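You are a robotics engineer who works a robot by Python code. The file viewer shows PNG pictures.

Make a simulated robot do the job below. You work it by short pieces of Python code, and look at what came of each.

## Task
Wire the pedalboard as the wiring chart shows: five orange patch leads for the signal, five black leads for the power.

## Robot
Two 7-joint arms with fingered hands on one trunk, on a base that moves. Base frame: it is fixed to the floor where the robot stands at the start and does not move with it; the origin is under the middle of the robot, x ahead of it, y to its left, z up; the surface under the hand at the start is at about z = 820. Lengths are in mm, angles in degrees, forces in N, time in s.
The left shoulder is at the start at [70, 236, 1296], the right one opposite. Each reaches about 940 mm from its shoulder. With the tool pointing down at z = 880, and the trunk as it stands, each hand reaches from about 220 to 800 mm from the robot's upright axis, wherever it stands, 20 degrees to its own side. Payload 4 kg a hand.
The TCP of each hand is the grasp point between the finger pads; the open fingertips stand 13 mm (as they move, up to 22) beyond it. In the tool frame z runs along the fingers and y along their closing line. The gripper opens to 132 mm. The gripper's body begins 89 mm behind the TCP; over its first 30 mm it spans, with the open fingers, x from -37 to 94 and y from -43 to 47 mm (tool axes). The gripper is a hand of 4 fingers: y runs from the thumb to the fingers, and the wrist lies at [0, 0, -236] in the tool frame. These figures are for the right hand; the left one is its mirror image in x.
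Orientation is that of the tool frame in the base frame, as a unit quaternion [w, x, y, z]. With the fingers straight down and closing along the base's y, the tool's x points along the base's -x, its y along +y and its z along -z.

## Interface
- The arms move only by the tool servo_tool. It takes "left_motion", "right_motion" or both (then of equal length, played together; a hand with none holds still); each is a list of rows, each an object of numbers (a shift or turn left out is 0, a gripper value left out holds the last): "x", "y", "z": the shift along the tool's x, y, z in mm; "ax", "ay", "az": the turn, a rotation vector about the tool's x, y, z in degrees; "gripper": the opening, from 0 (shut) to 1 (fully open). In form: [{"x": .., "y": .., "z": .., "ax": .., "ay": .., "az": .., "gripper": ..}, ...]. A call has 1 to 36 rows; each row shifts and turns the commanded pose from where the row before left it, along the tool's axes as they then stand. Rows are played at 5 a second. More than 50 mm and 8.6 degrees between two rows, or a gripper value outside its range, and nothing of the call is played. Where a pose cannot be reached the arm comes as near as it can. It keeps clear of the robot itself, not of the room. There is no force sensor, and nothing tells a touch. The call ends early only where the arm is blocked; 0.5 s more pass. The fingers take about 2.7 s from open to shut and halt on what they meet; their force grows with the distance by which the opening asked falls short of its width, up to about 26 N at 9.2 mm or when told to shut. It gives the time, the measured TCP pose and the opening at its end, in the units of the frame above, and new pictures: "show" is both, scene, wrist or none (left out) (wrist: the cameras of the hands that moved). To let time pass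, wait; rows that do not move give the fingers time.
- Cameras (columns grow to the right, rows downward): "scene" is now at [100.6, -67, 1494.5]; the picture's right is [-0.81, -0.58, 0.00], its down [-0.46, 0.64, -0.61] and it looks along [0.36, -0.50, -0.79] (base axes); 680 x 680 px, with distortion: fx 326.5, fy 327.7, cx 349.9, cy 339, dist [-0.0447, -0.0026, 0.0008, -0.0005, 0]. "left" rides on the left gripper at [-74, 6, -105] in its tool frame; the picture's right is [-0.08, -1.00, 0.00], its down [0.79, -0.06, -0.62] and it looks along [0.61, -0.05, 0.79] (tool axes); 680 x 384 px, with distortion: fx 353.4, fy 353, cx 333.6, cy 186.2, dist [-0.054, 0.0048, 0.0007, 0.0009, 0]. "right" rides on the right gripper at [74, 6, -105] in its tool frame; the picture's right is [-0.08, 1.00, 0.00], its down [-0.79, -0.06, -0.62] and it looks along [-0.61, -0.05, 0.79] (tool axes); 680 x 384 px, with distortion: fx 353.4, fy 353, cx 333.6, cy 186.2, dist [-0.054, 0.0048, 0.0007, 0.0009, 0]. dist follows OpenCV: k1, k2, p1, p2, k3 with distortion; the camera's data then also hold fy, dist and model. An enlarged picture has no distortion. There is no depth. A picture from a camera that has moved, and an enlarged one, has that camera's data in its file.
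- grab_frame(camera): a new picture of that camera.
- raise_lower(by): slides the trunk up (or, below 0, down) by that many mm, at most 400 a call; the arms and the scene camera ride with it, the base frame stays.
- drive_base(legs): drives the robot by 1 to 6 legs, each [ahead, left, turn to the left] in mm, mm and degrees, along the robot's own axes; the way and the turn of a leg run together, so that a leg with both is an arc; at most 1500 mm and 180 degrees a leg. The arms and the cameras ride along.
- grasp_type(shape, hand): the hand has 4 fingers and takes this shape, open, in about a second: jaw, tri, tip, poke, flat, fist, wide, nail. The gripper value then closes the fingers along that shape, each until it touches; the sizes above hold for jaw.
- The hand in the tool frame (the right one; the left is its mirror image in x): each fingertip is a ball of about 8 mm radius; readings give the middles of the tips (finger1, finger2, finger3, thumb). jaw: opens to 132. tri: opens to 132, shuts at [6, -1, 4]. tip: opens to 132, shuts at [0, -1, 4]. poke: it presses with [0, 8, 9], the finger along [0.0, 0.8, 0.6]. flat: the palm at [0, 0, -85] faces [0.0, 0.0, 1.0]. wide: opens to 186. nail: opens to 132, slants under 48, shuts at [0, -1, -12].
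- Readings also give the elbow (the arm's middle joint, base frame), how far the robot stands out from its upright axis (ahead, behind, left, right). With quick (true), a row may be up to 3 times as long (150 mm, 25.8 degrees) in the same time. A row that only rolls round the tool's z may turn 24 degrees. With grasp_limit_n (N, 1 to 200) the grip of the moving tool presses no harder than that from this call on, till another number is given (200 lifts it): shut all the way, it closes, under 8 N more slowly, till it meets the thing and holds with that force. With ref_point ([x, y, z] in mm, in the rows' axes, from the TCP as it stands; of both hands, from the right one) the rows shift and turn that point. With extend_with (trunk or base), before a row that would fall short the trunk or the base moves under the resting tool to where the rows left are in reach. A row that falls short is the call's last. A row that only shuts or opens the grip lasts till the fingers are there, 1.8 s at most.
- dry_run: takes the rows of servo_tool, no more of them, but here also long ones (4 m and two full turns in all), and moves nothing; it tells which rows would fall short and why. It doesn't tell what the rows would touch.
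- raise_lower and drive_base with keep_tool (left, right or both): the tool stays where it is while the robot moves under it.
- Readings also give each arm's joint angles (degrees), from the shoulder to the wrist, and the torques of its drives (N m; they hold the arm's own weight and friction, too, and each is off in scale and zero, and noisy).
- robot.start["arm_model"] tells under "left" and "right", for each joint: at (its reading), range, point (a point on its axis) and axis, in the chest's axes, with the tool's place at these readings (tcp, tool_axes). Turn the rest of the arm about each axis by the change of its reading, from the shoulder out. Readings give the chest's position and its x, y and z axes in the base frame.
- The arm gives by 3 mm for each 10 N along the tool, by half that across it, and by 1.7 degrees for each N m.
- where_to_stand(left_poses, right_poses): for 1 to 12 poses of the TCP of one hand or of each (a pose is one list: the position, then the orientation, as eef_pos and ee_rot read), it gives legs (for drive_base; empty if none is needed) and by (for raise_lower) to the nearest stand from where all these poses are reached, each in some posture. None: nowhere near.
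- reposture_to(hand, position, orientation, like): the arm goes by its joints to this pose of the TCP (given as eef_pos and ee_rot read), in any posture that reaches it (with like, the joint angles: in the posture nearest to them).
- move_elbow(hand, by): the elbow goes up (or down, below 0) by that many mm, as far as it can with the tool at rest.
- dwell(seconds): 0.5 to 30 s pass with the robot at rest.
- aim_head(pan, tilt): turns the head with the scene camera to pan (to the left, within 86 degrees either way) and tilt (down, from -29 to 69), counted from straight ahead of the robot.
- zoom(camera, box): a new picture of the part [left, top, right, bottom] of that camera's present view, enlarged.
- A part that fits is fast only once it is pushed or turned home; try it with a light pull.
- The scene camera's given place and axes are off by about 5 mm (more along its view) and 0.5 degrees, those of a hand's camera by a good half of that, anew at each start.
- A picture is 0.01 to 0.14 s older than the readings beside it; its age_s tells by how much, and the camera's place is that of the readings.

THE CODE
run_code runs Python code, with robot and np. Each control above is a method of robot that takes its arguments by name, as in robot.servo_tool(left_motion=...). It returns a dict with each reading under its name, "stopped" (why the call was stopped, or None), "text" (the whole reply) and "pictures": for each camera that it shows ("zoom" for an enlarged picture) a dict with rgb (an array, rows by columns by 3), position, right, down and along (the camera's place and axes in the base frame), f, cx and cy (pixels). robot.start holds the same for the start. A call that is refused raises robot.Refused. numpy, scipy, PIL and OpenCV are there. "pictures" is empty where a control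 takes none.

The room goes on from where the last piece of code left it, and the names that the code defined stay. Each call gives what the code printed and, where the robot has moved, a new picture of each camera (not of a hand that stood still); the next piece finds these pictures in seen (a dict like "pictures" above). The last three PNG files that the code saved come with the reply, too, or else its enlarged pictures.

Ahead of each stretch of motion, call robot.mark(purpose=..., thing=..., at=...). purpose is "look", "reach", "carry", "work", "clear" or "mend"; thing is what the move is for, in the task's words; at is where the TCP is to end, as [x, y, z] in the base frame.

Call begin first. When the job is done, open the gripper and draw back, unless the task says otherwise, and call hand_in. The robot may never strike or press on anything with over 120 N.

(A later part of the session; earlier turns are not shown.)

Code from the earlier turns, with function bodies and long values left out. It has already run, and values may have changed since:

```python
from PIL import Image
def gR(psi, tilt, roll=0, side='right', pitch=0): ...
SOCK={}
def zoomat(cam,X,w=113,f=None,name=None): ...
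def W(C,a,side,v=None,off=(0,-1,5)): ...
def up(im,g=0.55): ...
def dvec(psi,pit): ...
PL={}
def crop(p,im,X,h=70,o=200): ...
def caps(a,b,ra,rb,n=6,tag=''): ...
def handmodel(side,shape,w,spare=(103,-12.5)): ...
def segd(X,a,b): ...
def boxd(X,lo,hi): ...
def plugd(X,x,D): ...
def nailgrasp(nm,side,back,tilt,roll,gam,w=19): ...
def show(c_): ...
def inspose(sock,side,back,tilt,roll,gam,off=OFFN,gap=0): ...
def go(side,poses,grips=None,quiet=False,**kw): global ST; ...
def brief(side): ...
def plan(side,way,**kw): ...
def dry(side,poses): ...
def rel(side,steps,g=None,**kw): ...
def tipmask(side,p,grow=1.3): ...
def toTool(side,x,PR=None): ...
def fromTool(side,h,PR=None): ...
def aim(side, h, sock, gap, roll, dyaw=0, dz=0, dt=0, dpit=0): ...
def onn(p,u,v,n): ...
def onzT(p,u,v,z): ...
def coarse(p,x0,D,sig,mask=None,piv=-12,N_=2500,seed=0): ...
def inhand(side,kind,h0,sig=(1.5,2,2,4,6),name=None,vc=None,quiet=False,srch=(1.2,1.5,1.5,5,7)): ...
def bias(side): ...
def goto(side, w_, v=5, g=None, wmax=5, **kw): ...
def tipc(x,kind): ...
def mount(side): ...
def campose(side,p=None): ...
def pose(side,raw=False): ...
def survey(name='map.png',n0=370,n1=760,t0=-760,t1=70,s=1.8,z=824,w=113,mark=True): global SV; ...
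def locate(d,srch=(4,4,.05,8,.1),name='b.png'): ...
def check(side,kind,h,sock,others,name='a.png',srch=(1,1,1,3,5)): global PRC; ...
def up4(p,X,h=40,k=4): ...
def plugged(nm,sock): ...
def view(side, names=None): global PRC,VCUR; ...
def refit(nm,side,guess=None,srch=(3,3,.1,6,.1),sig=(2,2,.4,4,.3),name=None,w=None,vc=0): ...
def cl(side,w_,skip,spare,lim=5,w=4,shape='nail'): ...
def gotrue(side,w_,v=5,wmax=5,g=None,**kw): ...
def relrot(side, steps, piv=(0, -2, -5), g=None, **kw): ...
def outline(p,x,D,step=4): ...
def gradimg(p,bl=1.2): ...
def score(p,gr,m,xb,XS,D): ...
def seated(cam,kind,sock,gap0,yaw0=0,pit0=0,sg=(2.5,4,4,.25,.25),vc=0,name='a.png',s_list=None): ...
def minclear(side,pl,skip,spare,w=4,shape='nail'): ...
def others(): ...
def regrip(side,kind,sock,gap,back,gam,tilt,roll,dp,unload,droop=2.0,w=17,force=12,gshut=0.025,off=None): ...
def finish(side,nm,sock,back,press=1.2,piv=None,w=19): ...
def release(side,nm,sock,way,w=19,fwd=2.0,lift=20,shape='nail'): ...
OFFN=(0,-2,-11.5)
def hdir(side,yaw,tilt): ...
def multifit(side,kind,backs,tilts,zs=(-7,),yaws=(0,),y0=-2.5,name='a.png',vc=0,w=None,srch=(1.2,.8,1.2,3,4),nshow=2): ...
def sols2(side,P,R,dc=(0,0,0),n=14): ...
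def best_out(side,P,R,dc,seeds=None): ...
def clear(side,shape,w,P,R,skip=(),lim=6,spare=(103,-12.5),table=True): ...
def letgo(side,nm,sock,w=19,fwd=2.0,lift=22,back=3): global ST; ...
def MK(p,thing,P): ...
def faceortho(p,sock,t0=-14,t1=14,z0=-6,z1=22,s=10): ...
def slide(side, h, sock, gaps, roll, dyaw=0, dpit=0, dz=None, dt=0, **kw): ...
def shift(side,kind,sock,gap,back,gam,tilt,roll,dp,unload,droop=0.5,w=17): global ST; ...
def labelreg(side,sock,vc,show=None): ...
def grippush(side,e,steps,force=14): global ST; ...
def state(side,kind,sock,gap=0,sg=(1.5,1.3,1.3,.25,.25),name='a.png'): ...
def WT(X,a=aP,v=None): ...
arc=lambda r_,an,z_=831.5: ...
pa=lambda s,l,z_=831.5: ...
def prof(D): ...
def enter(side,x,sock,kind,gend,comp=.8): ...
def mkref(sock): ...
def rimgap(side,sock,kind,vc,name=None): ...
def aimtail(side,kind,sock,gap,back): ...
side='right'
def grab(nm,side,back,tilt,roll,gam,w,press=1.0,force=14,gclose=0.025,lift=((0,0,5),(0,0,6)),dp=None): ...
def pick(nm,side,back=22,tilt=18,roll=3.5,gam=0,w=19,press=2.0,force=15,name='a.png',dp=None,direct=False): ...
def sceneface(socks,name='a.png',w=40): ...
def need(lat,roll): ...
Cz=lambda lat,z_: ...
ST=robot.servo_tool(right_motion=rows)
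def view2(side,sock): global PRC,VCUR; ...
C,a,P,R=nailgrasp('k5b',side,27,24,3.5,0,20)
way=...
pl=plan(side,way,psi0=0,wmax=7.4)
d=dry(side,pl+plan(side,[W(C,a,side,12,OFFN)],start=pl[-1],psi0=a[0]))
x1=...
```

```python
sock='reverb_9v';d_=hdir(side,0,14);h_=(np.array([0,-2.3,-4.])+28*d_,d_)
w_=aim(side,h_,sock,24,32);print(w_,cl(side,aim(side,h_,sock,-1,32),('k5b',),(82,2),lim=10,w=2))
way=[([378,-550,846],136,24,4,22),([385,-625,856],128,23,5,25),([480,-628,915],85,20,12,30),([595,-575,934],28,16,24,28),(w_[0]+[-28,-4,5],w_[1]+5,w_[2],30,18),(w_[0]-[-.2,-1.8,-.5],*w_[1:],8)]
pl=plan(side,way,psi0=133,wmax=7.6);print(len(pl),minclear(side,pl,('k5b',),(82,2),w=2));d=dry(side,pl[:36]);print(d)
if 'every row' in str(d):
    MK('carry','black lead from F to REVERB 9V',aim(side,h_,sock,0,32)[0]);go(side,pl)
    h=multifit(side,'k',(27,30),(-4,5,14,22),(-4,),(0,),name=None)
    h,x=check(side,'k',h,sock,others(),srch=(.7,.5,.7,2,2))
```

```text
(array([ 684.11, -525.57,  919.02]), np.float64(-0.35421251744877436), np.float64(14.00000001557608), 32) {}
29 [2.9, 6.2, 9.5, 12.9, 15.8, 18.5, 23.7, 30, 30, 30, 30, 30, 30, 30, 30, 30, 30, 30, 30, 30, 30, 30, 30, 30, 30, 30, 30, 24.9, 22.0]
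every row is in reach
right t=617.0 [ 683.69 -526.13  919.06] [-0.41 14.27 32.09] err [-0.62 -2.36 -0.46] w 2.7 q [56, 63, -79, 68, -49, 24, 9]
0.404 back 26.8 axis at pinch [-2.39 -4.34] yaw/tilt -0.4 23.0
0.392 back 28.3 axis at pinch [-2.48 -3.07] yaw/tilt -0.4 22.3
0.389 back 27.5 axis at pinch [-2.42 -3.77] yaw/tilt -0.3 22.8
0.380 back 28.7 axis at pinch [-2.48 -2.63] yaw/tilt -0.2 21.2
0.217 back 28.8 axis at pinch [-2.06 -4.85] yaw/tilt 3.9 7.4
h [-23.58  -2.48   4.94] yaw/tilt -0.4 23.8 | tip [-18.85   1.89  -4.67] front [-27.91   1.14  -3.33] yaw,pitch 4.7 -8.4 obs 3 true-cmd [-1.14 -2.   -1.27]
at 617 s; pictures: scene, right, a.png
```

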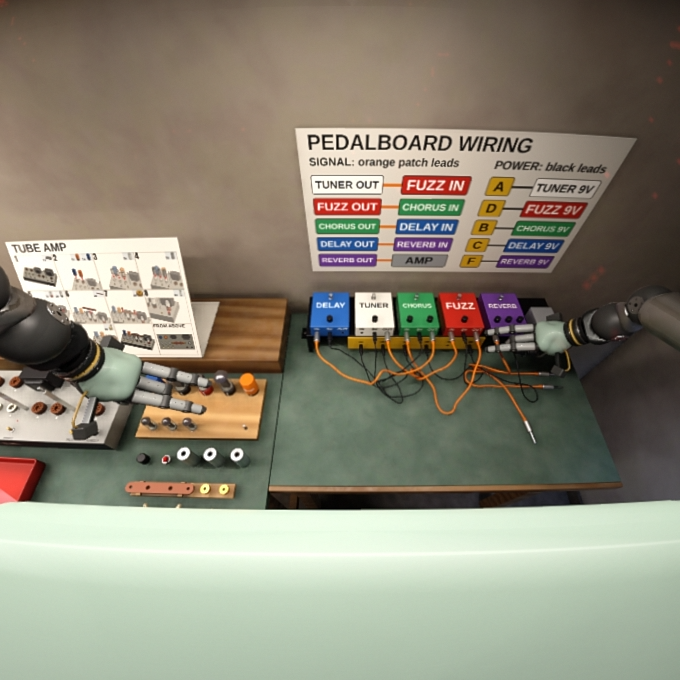

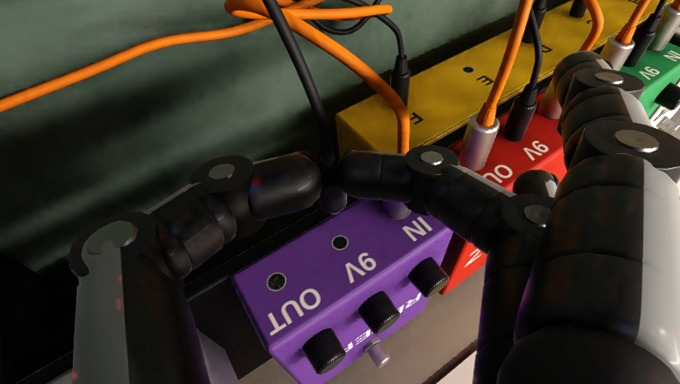

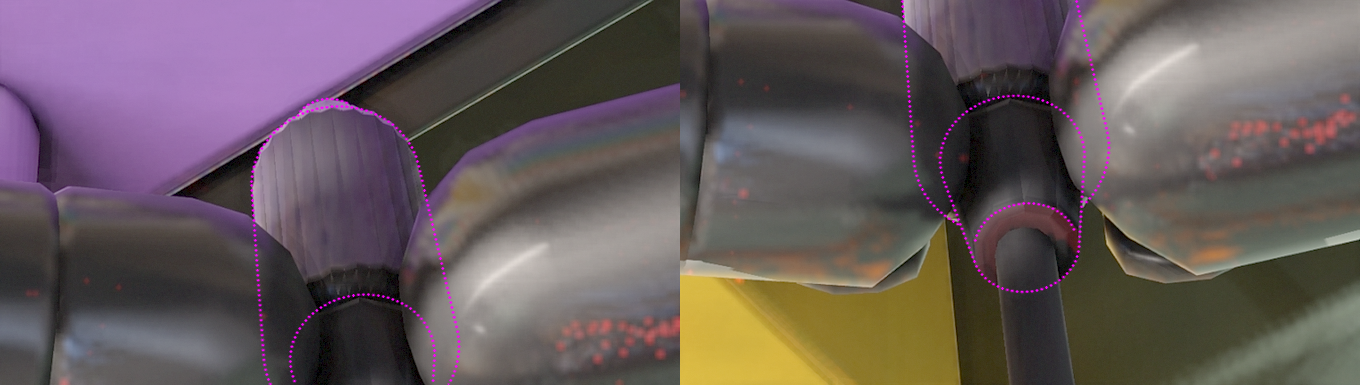

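```python
d_=hdir(side,-.4,23.2);h=(np.array([0,-2.35,-4.7])+26.5*d_,d_)
print(cl(side,aim(side,h,sock,-1,32),('k5b',),(84,1),lim=10,w=3))
MK('work','black plug into REVERB 9V',aim(side,h,sock,0,32)[0])
gotrue(side,aim(side,h,sock,12.5,32),v=5,wmax=4)
h1,x=check(side,'k',h,sock,others(),srch=(.4,.3,.4,1,1));tq0=np.array(ST[side+'_joint torques']);view2(side,sock)
for h_ in (h,h1): x=fromTool(side,h_,PRC);print('tip',x[:3]+9.2*dvec(x[3],x[4])-SOCK[sock],x[3:])
Image.fromarray(up(zoomat('scene',SOCK[sock]-[15,0,0],40)['rgb'])).save('b.png')
```

```text
{}
right t=618.0 [ 697.11 -525.22  918.13] [ 0.24 23.37 32.1 ] err [-2.   -1.84 -1.84] w 2.7 q [49, 67, -75, 75, -36, 20, 13]
h [-25.16  -2.54   6.83] yaw/tilt -0.3 23.2 | tip [-3.16 -0.01 -0.64] front [-12.35  -0.06  -0.64] yaw,pitch 0.3 0.0 obs 3 true-cmd [-2.12 -2.49 -1.3 ]
obs 2 label 0.98 (-0.3, -0.5) true-cmd [-2.14 -2.3  -1.06]
tip [-4.4  -0.19  0.19] [-0.18 -0.05]
tip [-3.23  0.18 -0.38] [-0.1   0.02]
at 618 s; pictures: scene, right, a.png, b.png
```

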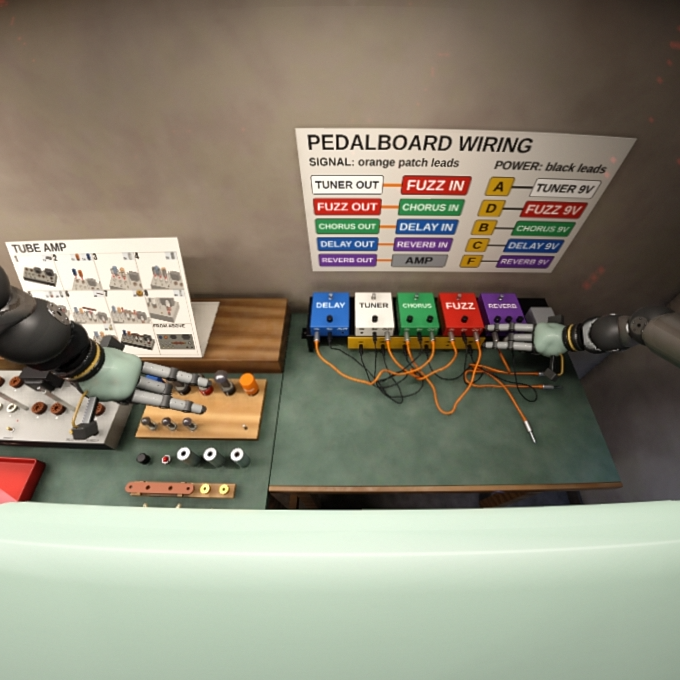

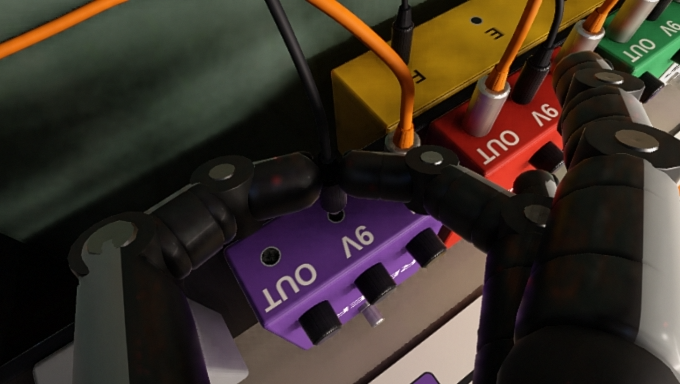

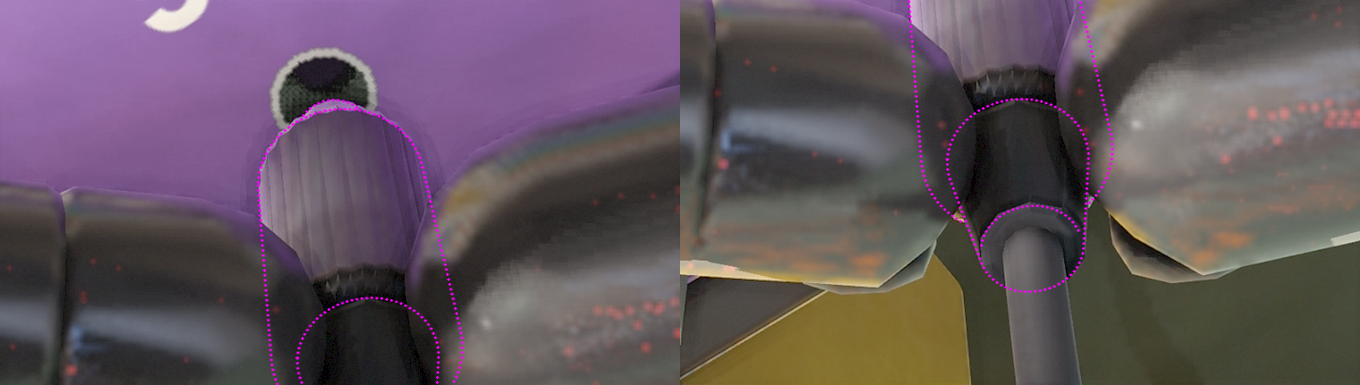

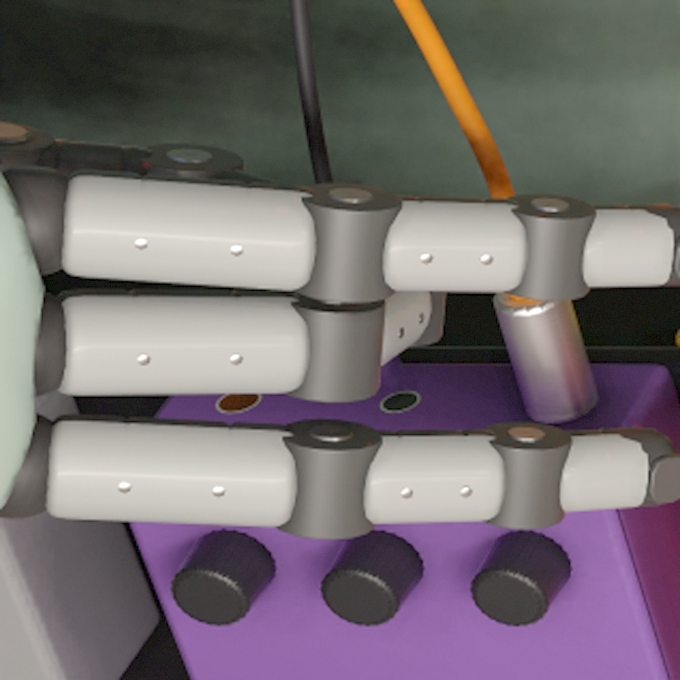

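```python
rel(side,[(2.2,0,.35),(2.8,0,0),(2.5,0,.1),(2.0,0,.3)]);print('push',np.array(ST[side+'_joint torques'])-tq0)
x,y,im=state(side,'k',sock,4.5,sg=(1.5,2,2,.25,.25))
```

```text
right t=619.3 [ 705.45 -525.95  918.5 ] [ 0.27 23.24 32.08] err [-3.17 -2.57 -2.21] w 2.7 q [50, 65, -75, 73, -38, 20, 12]
push [ 3.37 -1.59  1.18 -0.94  0.79 -0.14 -0.04]
obs 2 label 0.97 (-0.3, -0.5) true-cmd [-3.1  -2.34 -1.2 ]
pinch [-34.18  -3.25   6.05]
reverb_9v gap 3.93 yaw 0.7 pitch -1.0 off [0.17 0.03] score 0.20
at 619 s; pictures: scene, right, a.png
```

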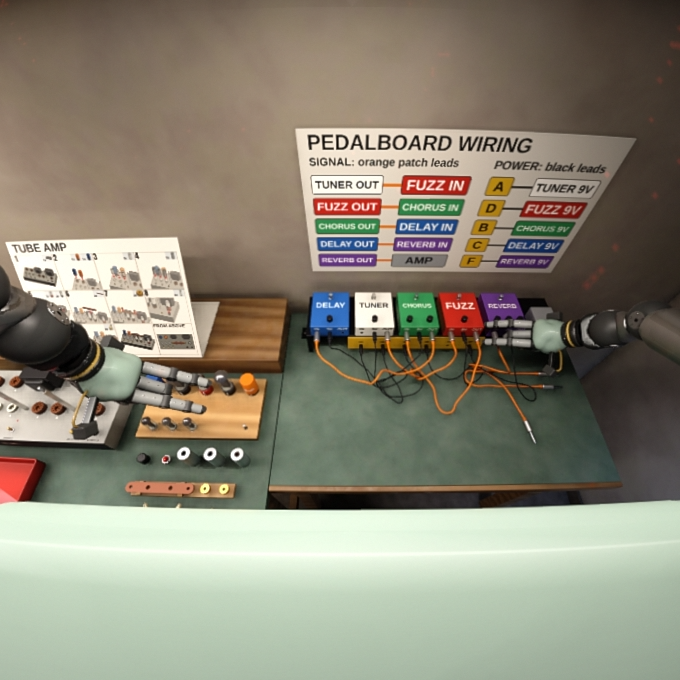

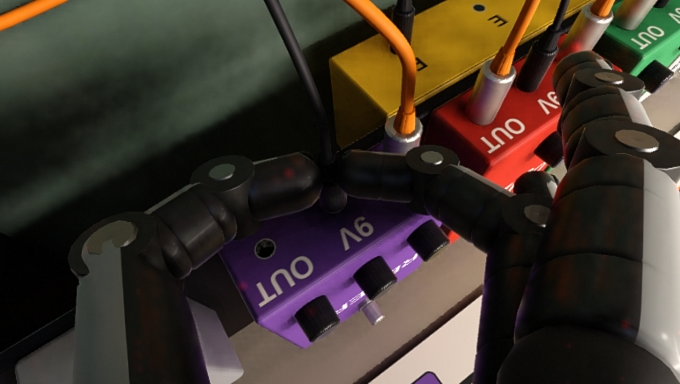

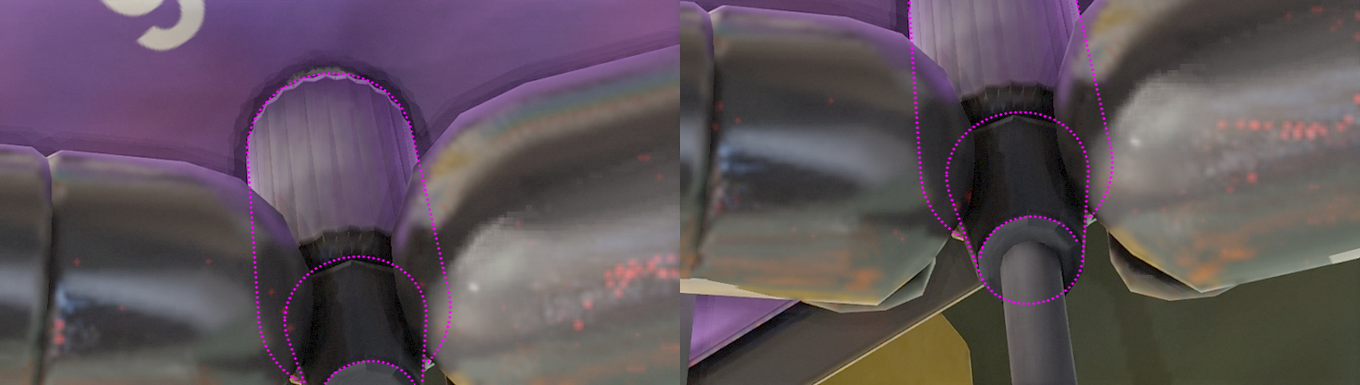

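```python
rel(side,[(2.5,0,.3),(2.5,0,.4),(2.3,0,.6),(2.0,0,.7)]);print('push',np.array(ST[side+'_joint torques'])-tq0)
x,y,im=state(side,'k',sock,-.5,sg=(1.5,2,2,.25,.25));b0=rimgap(side,sock,'k',VCUR);Image.fromarray(b0).resize((560,600)).save('b.png')
```

```text
right t=620.4 [ 711.76 -526.18  919.94] [-0.01 23.06 32.12] err [-6.16 -2.8  -2.78] w 2.5 q [51, 64, -75, 71, -39, 21, 12]
push [ 7.49 -2.63  3.47 -0.87  2.33 -0.14 -0.03]
obs 1 label 0.94 (-0.3, -0.3) true-cmd [-6.1  -2.03 -2.45]
pinch [-27.86  -2.92   6.82]
reverb_9v gap -1.45 yaw -0.6 pitch -2.0 off [0.28 0.27] score 0.15
at 620 s; pictures: scene, right, a.png, b.png
```

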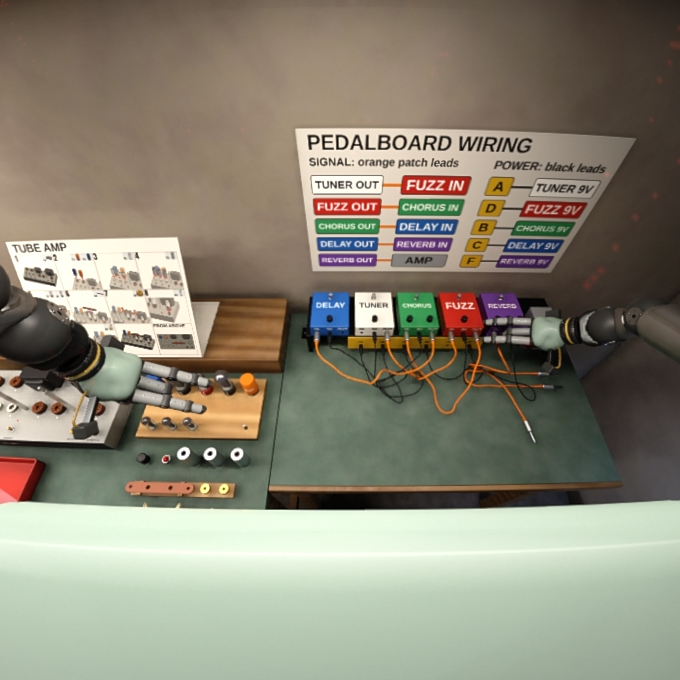

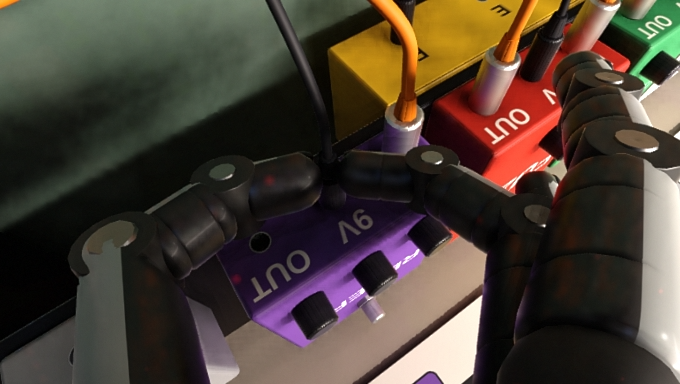

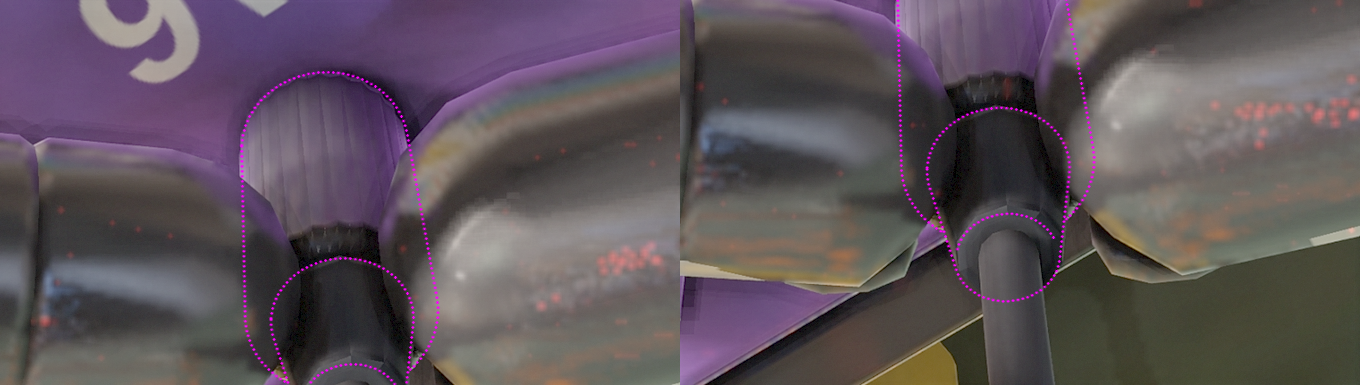

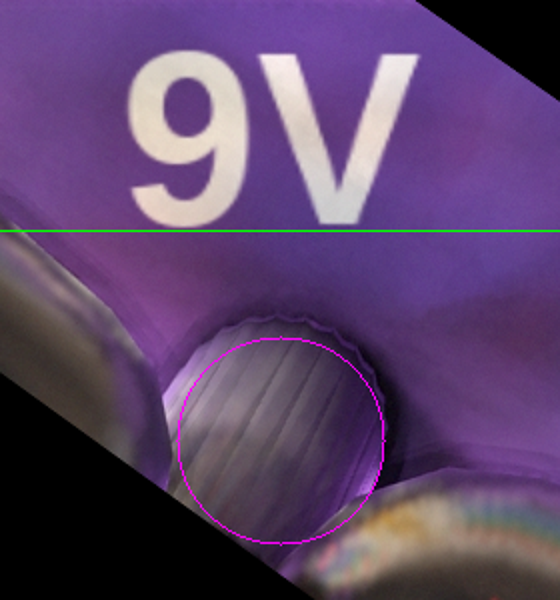

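```python
rel(side,[(0.7,-.2,-.7),(-3.0,0,-.7),(-2.6,0,-.6)]);print('pull',np.array(ST[side+'_joint torques'])-tq0)
x,y,im=state(side,'k',sock,-1,sg=(1,2,2,.25,.25),name=None)
b1=rimgap(side,sock,'k',VCUR);Image.fromarray(np.hstack([b0,b1])).resize((1120,600)).save('b.png')
if y[0]<-.5:
    letgo(side,'k5b',sock,w=17,fwd=0.4,lift=22,back=2)
    survey('map.png',370,760,-760,-260,2.6,mark=False)
```

```text
right t=621.2 [ 710.58 -525.45  919.34] [ 0.36 23.49 32.12] err [-2.44 -1.87 -1.38] w 2.4 q [50, 64, -75, 71, -38, 20, 12]
pull [ 2.24 -0.8   0.94 -0.32  0.43 -0.05  0.01]
obs 1 label 0.95 (0.0, -0.3) true-cmd [-2.09 -2.   -0.56]
pinch [-28.82  -3.11   6.69]
reverb_9v gap -0.89 yaw -0.7 pitch -0.3 off [0.32 0.22] score 0.16
right t=623.7 [ 701.13 -535.6   935.4 ] [ 0.27 23.48 32.09] err [-1.65 -1.32 -2.49] w 17.5 q [50, 68, -74, 75, -39, 21, 13]
at 624 s; pictures: scene, right, b.png, map.png
```

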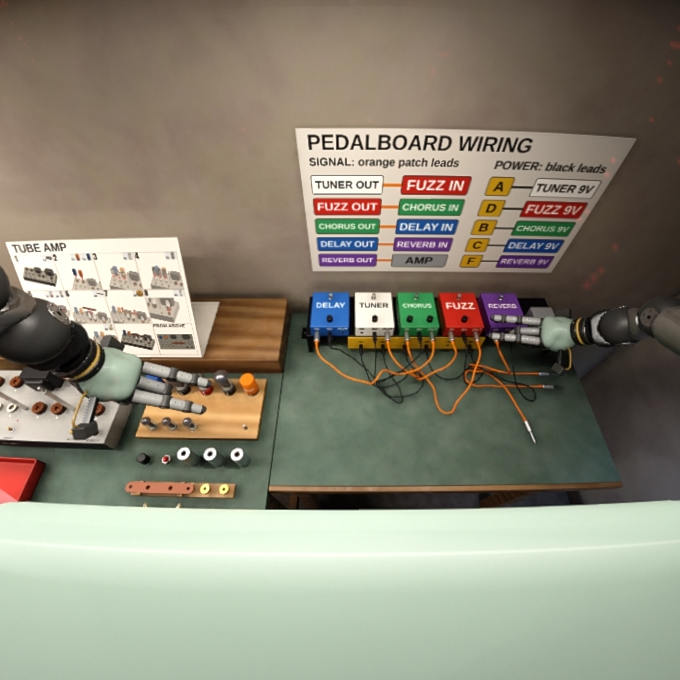

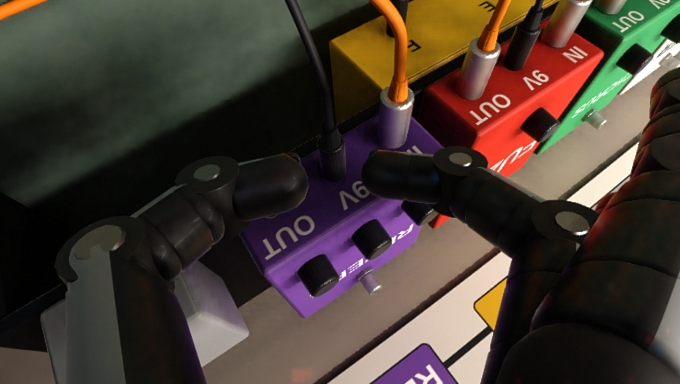

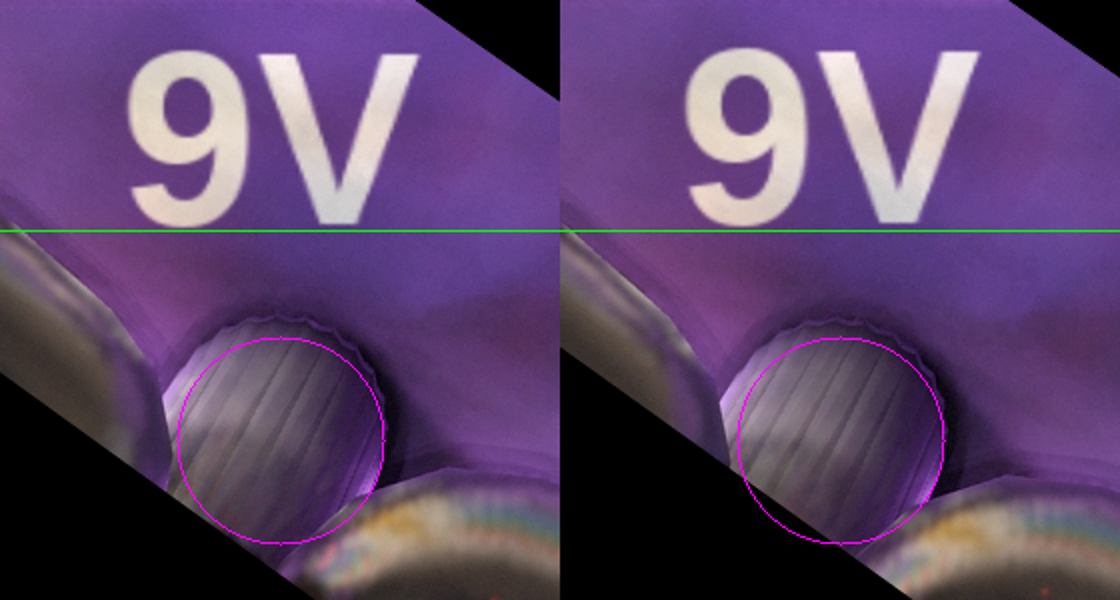

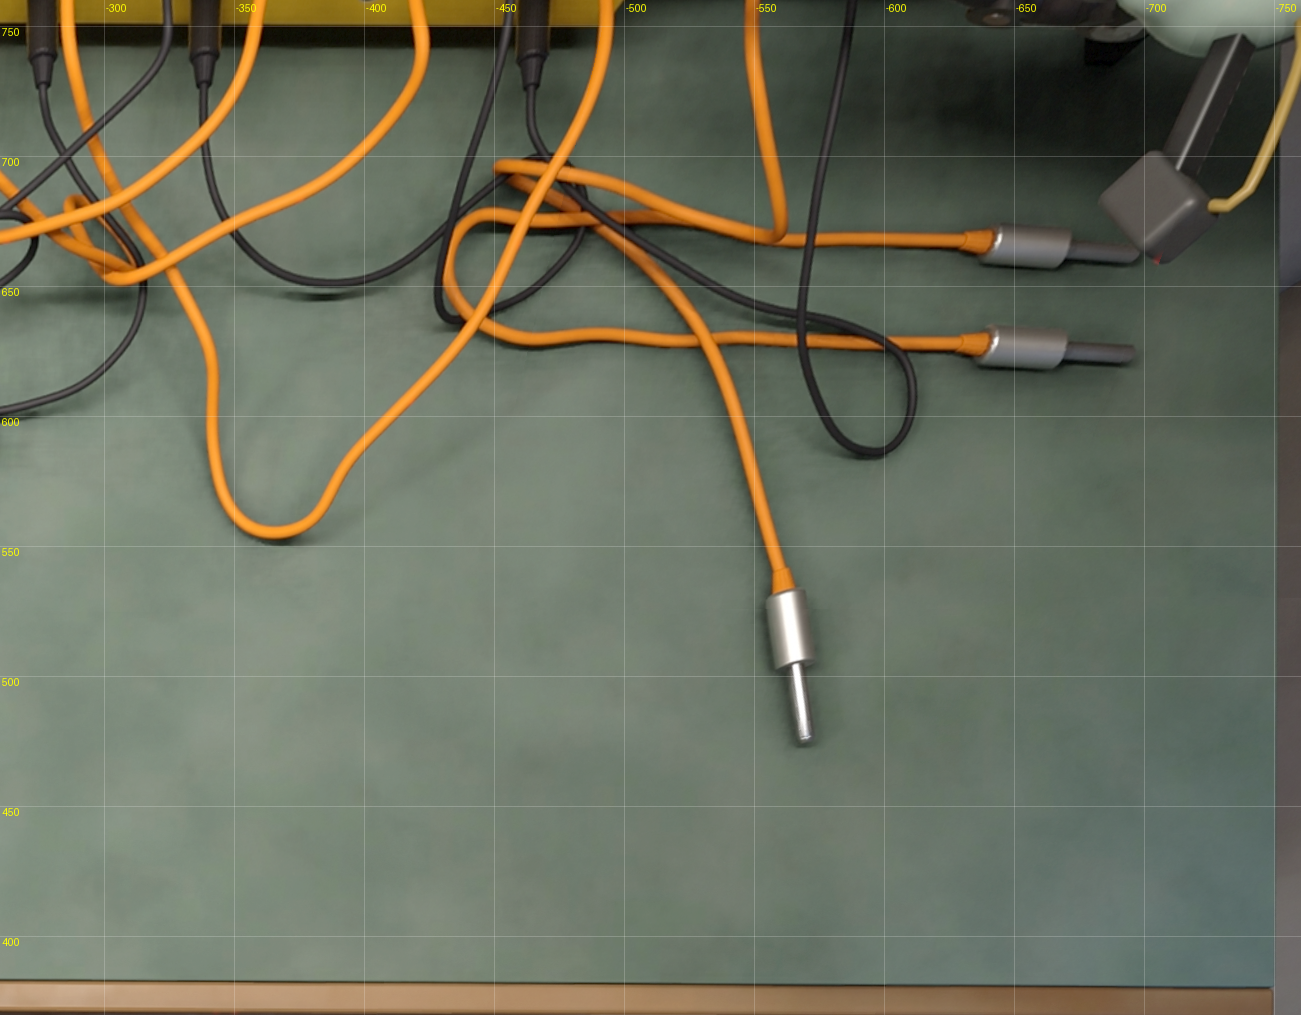

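```python
a1=zoomat('scene',np.array([665,-495,835.]),45);Image.fromarray(up(a1['rgb'],.7)[::-1,::-1]).save('a.png')
locate({'o5a':(503,-565,-173),'o4a':None,'o4b':None})
for back in (17,20,22):
  for gam in (20,27,33):
    for roll in (5,7):
      C,a,P,R=nailgrasp('o4b',side,back,17,roll,gam,24)
      c_=clear(side,'nail',24,P,R,skip=('o4b',),lim=7);print(back,gam,roll,{k:v for k,v in c_.items() if 'mat' not in k})
print(best_out(side,P,R,(0,0,0)))
```

```text
o5a [ 503.11 -564.4   826.99 -170.71    0.07] (102, 0.59) 0.71
o4a [ 663.24 -665.48  827.    -94.52   -0.1 ] (89, 0.42) 0.79
o4b [ 624.59 -664.23  826.96  -93.65   -0.01] (93, 0.29) 0.82
17 20 5 {'fdist/o4a': -1.7, 'fmid/o4a': -1.7, 'ftip/o4a': 5.1}
17 20 7 {'fdist/o4a': 0.2, 'fmid/o4a': 0.2, 'ftip/o4a': 5.6}
17 27 5 {'fdist/o4a': 0.8, 'fmid/o4a': 1.3, 'ftip/o4a': 6.1}
17 27 7 {'fdist/o4a': 2.0, 'fmid/o4a': 2.8, 'ftip/o4a': 6.6}
17 33 5 {'fmid/o4a': 2.4, 'fdist/o4a': 3.1}
17 33 7 {'fdist/o4a': 4.2, 'fmid/o4a': 4.4}
20 20 5 {'fdist/o4a': -0.5, 'fmid/o4a': 0.0, 'ftip/o4a': 5.1}
20 20 7 {'fdist/o4a': 0.8, 'fmid/o4a': 1.6, 'ftip/o4a': 5.6}
20 27 5 {'fmid/o4a': 1.5, 'fdist/o4a': 2.1, 'ftip/o4a': 6.2}
20 27 7 {'fdist/o4a': 3.2, 'fmid/o4a': 3.6, 'ftip/o4a': 6.6}
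20 33 5 {'fmid/o4a': 3.4, 'fdist/o4a': 4.1}
20 33 7 {'fmid/o4a': 5.2, 'fdist/o4a': 5.7}
22 20 5 {'fdist/o4a': 0.3, 'fmid/o4a': 0.9, 'ftip/o4a': 5.2}
22 20 7 {'fdist/o4a': 1.5, 'fmid/o4a': 2.9, 'ftip/o4a': 5.6}
22 27 5 {'fmid/o4a': 2.0, 'fdist/o4a': 2.7, 'ftip/o4a': 6.3}
22 27 7 {'fmid/o4a': 4.0, 'fdist/o4a': 4.3, 'ftip/o4a': 6.8}
22 33 5 {'fmid/o4a': 4.3, 'fdist/o4a': 4.7}
22 33 7 {'fmid/o4a': 6.0, 'fdist/o4a': 6.3}
(np.float64(43.30296134133059), array([ 52.98,  62.57, -90.45,  76.02, -40.7 , -21.59,  69.25]))
at 624 s; pictures: a.png, b.png
```

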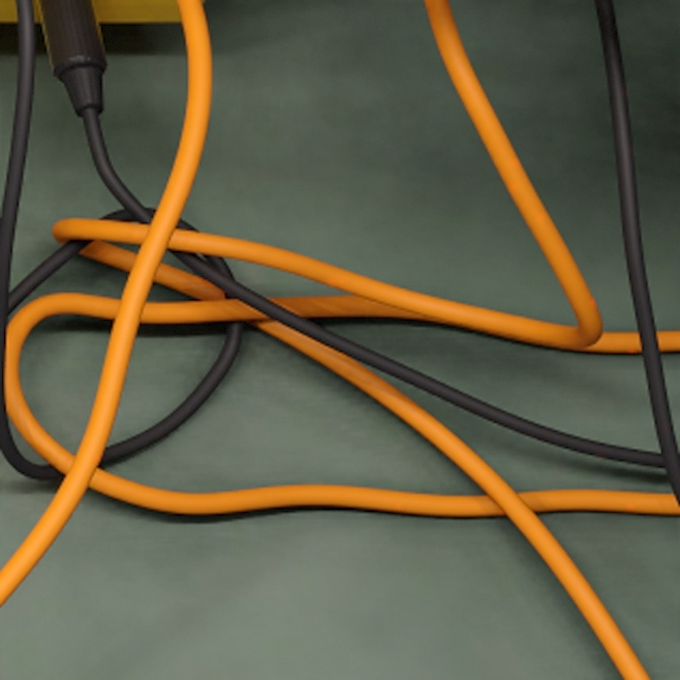

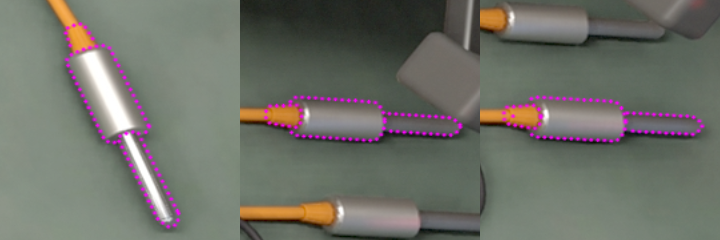

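```python
C,a,P,R=nailgrasp('o4b',side,20.5,17,6,30,25)
way=[([665,-555,962],-4,22,28,18),([615,-625,935],-42,19,13,28),W(C+[-8,0,56],(a[0]+3,a[1],a[2]),side,22,OFFN),W(C+[-1,0,36],a,side,12,OFFN)]
pl=plan(side,way,psi0=0,wmax=6.8);print(len(pl),minclear(side,pl,(),(103,-12.5),w=22));d=dry(side,pl+plan(side,[W(C,a,side,12,OFFN)],start=pl[-1],psi0=a[0]));print(d)
if 'every row' in str(d):
    MK('reach','plug of the last orange lead (for REVERB OUT)',P);go(side,pl,[None,None]+[25/132]*(len(pl)-2))
    x1,im=refit('o4b',side,name='a.png');x2,_=refit('o4a',side,name='b.png')
```

```text
15 [27.4, 30, 30, 30, 30, 30, 30, 30, 30, 30, 21.6, 13.2, 7.0, 4.4, 6.5]
every row is in reach
right t=627.2 [ 629.18 -645.78  856.31] [-63.76  16.71   5.99] err [-0.01 -0.39 -0.2 ] w 24.9 q [47, 65, -75, 81, -51, -26, 71]
o4b [ 625.07 -664.95  827.48  -93.67    0.42] moved [ 0.48 -0.72  0.52 -0.02  0.43] (224, 0.46) 0.72
o4a [ 664.15 -666.34  827.08  -94.93    0.77] moved [ 0.91 -0.86  0.08 -0.42  0.87] (224, 0.46) 0.70
at 627 s; pictures: scene, right, a.png, b.png
```

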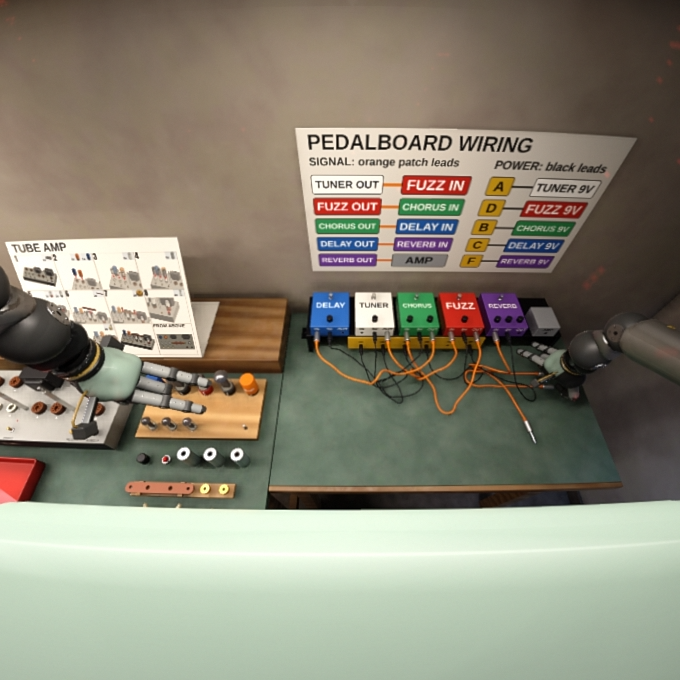

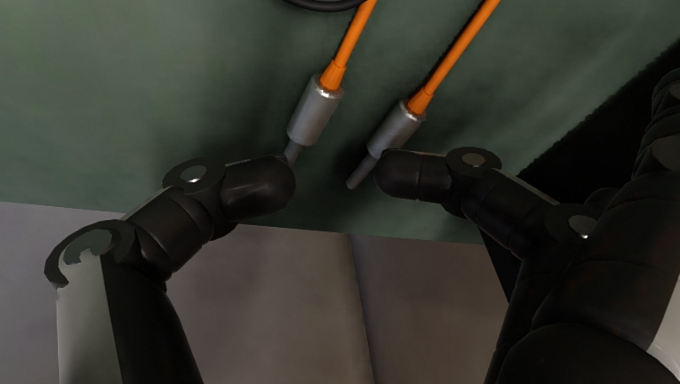

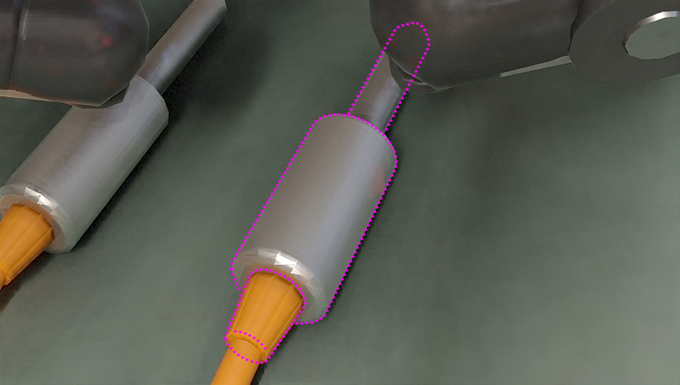

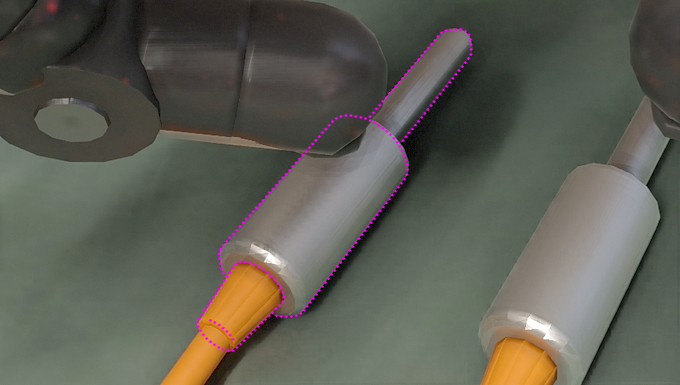

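```python
PL['o4b']=x1.copy();PL['o4b'][2]=827.2;PL['o4a']=x2
C,a,P,R=nailgrasp('o4b',side,17,17,6.3,31,25);print(show(clear(side,'nail',25,P,R,lim=8)),show(clear(side,'nail',12,P,R,skip=('o4b',),lim=8,spare=(95,-7))))
h=pick('o4b',side,back=17,tilt=17,roll=6.3,gam=31,w=25,press=1.8,force=15,dp=np.array([0,-0.5,0.2]))
```

```text
{'ttip/o4b': 2.5, 'fdist/o4a': 3.5, 'fmid/o4a': 3.9, 'ftip/o4b': 5.0, 'ftip/mat': 5.6, 'ftip/o4a': 7.4} {'rear/mat': 3.2, 'fmid/o4a': 4.1, 'ftip/mat': 4.8, 'fdist/o4a': 5.4}
right t=628.9 [ 627.64 -650.48  819.56] [-62.83  16.91   5.95] err [-2.9  -1.48  0.73] w 25.6 q [44, 62, -76, 75, -45, -25, 66]
right t=630.0 [ 629.89 -650.28  818.91] [-62.9   16.82   6.  ] err [-0.65 -1.28  0.07] w 13.7 q [44, 62, -76, 75, -45, -25, 66]
right t=632.2 [ 628.96 -652.27  834.61] [-62.92  16.81   6.21] err [-1.58 -3.27 -1.23] w 7.0 q [45, 64, -75, 77, -47, -26, 67]
0.592 back 17.7 axis at pinch [-1.83 -5.59] yaw/tilt -3.7 5.2
0.564 back 16.6 axis at pinch [-1.78 -7.18] yaw/tilt -3.8 6.5
0.560 back 16.2 axis at pinch [-1.71 -7.36] yaw/tilt -3.8 6.5
0.557 back 17.3 axis at pinch [-1.82 -6.28] yaw/tilt -3.9 6.3
0.546 back 16.5 axis at pinch [-1.72 -7.55] yaw/tilt -3.8 10.4
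in hand [-18.09  -2.94  -3.56] yaw/tilt -3.6 4.5 world [ 632.93 -668.52  842.87  -67.98   11.85] (457, 0.57) score 0.65
at 632 s; pictures: scene, right, a.png
```

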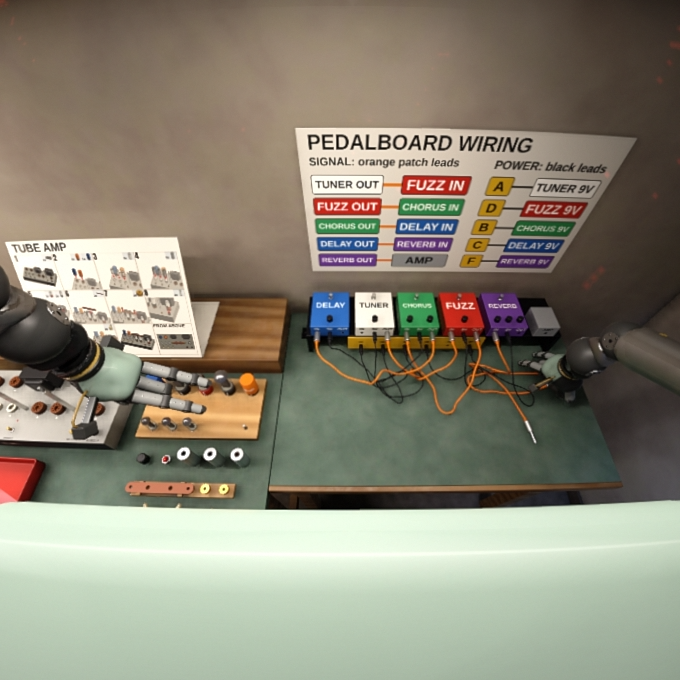

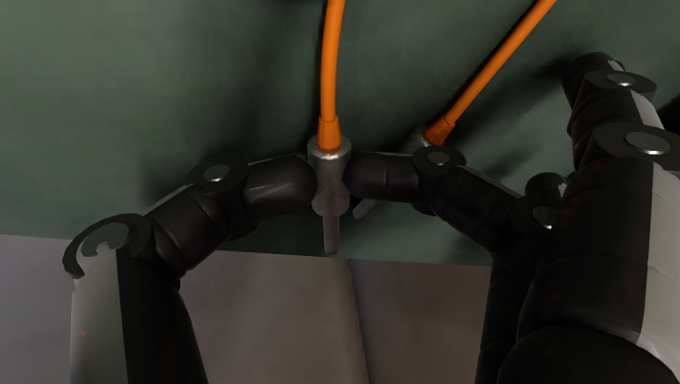

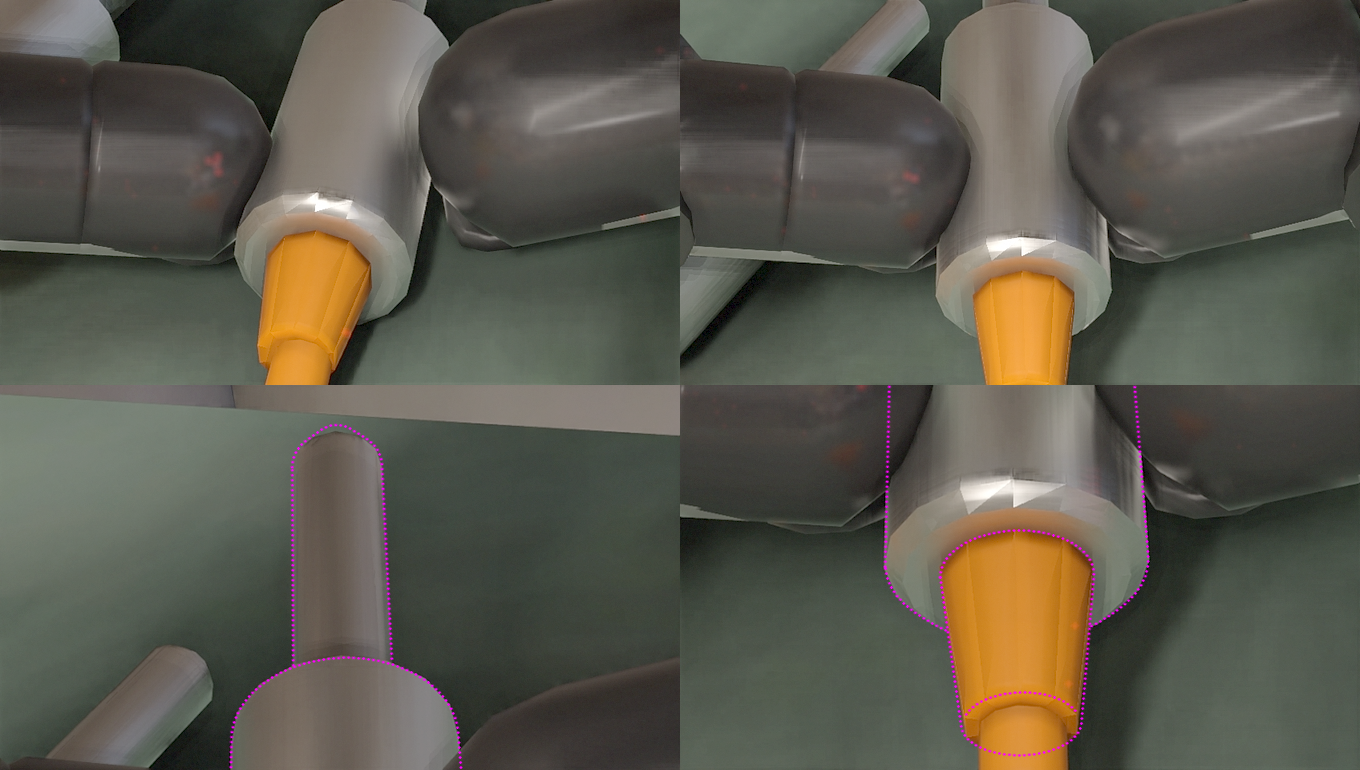

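```python
sock='reverb_out';h_=(h[0],hdir(side,-3,3.5))
w_=aim(side,h_,sock,42,31);print(w_,cl(side,aim(side,h_,sock,8,31),('o4b',),(92,-5),lim=10,w=8))
way=[([608,-640,862],-56,15,8,14),([598,-612,912],-30,10,18,20),([635,-572,928],-3,7,28,20),(w_[0]+[-16,0,3],w_[1]-1,w_[2],30.5,16),(w_[0]-[-.5,-2,-1],*w_[1:],8)]
pl=plan(side,way,psi0=-63,wmax=6.8);print(len(pl),minclear(side,pl,('o4b',),(92,-5),w=8));d=dry(side,pl[:36]);print(d)
if 'every row' in str(d):
    MK('carry','orange lead to REVERB OUT',aim(side,h_,sock,10,31)[0]);go(side,pl)
    h=multifit(side,'o',(16,19),(-6,0,6),(-5.5,),(-3,),name=None)
    h,x=check(side,'o',h,sock,others())
```

```text
(array([ 675.14, -558.39,  918.11]), np.float64(3.151376203494482), np.float64(5.304529273122249), 31) {}
16 [20.9, 30, 30, 30, 30, 30, 30, 30, 30, 30, 30, 30, 30, 30, 30, 28.6]
every row is in reach
right t=636.6 [ 675.22 -559.36  917.36] [ 2.87  5.43 31.06] err [-0.43 -2.98 -1.75] w 6.0 q [66, 51, -88, 42, -68, 34, -10]
0.541 back 18.1 axis at pinch [-1.69 -4.94] yaw/tilt -1.1 -2.0
0.538 back 18.4 axis at pinch [-1.6 -4.5] yaw/tilt -1.4 -2.6
0.536 back 17.6 axis at pinch [-1.63 -5.42] yaw/tilt -1.1 -2.0
0.531 back 17.3 axis at pinch [-1.57 -6.03] yaw/tilt -1.2 -1.4
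0.530 back 18.1 axis at pinch [-1.62 -5.26] yaw/tilt -1.2 -1.1
h [-18.49  -2.07  -5.34] yaw/tilt -1.2 -3.4 | tip [-12.1   -2.26   5.31] front [-41.25  -1.07   1.74] yaw,pitch -2.3 7.0 obs 2 true-cmd [ 0.01 -2.8  -1.3 ]
at 637 s; pictures: scene, right, a.png
```

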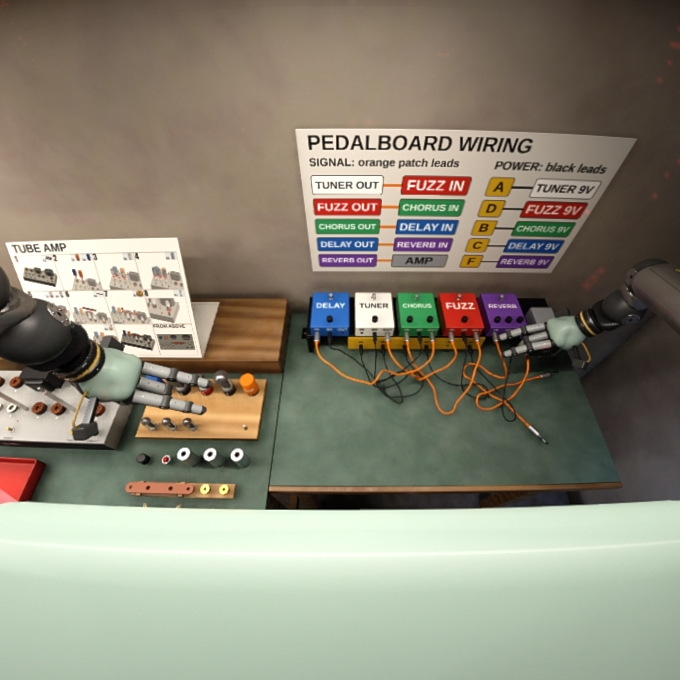

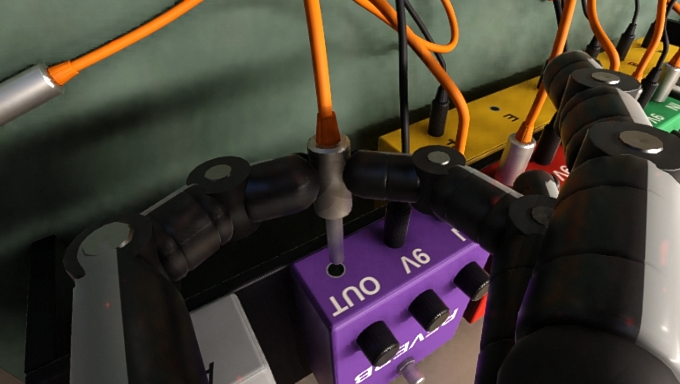

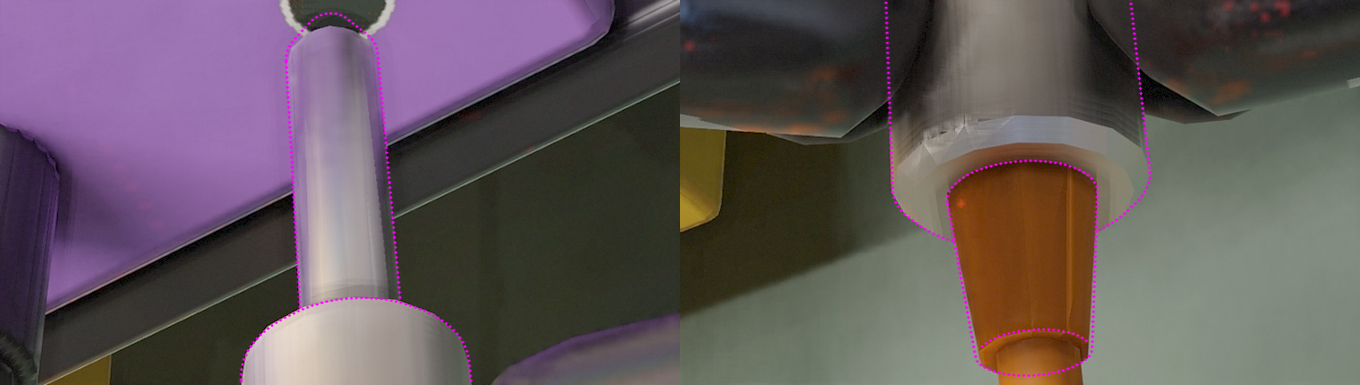

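```python
h=(h[0],hdir(side,-1.2,-3.0))
for roll in (31,27,24):
    ws=[aim(side,h,sock,g_,roll) for g_ in (32.5,20,8)]
    print(roll,np.round(ws[0][1:],1),cl(side,ws[-1],('o4b',),(90,-4),lim=10,w=6),best_out(side,ws[-1][0],gR(*ws[-1][1:4],side),(0,0,0)))
    print(dry(side,plan(side,ws,vmax=6,wmax=4)))
```

```text
31 [ 1.  -2.3 31. ] {} (np.float64(11.306987736202785), array([  72.02,   31.35, -135.69,   16.13,  -43.63,   74.56,   11.63]))
every row is in reach
27 [ 1.  -2.4 27. ] {'front/pedals': 9.3} (np.float64(15.26711848712921), array([  74.2 ,   31.8 , -131.73,   19.54,  -52.85,   66.02,    4.99]))
every row is in reach
24 [ 1.  -2.5 24. ] {'front/pedals': 5.2, 'front/knobs': 9.4} (np.float64(17.93524334986822), array([  74.7 ,   31.62, -127.2 ,   19.94,  -59.58,   59.24,   -0.04]))
every row is in reach
at 637 s; pictures: scene
```

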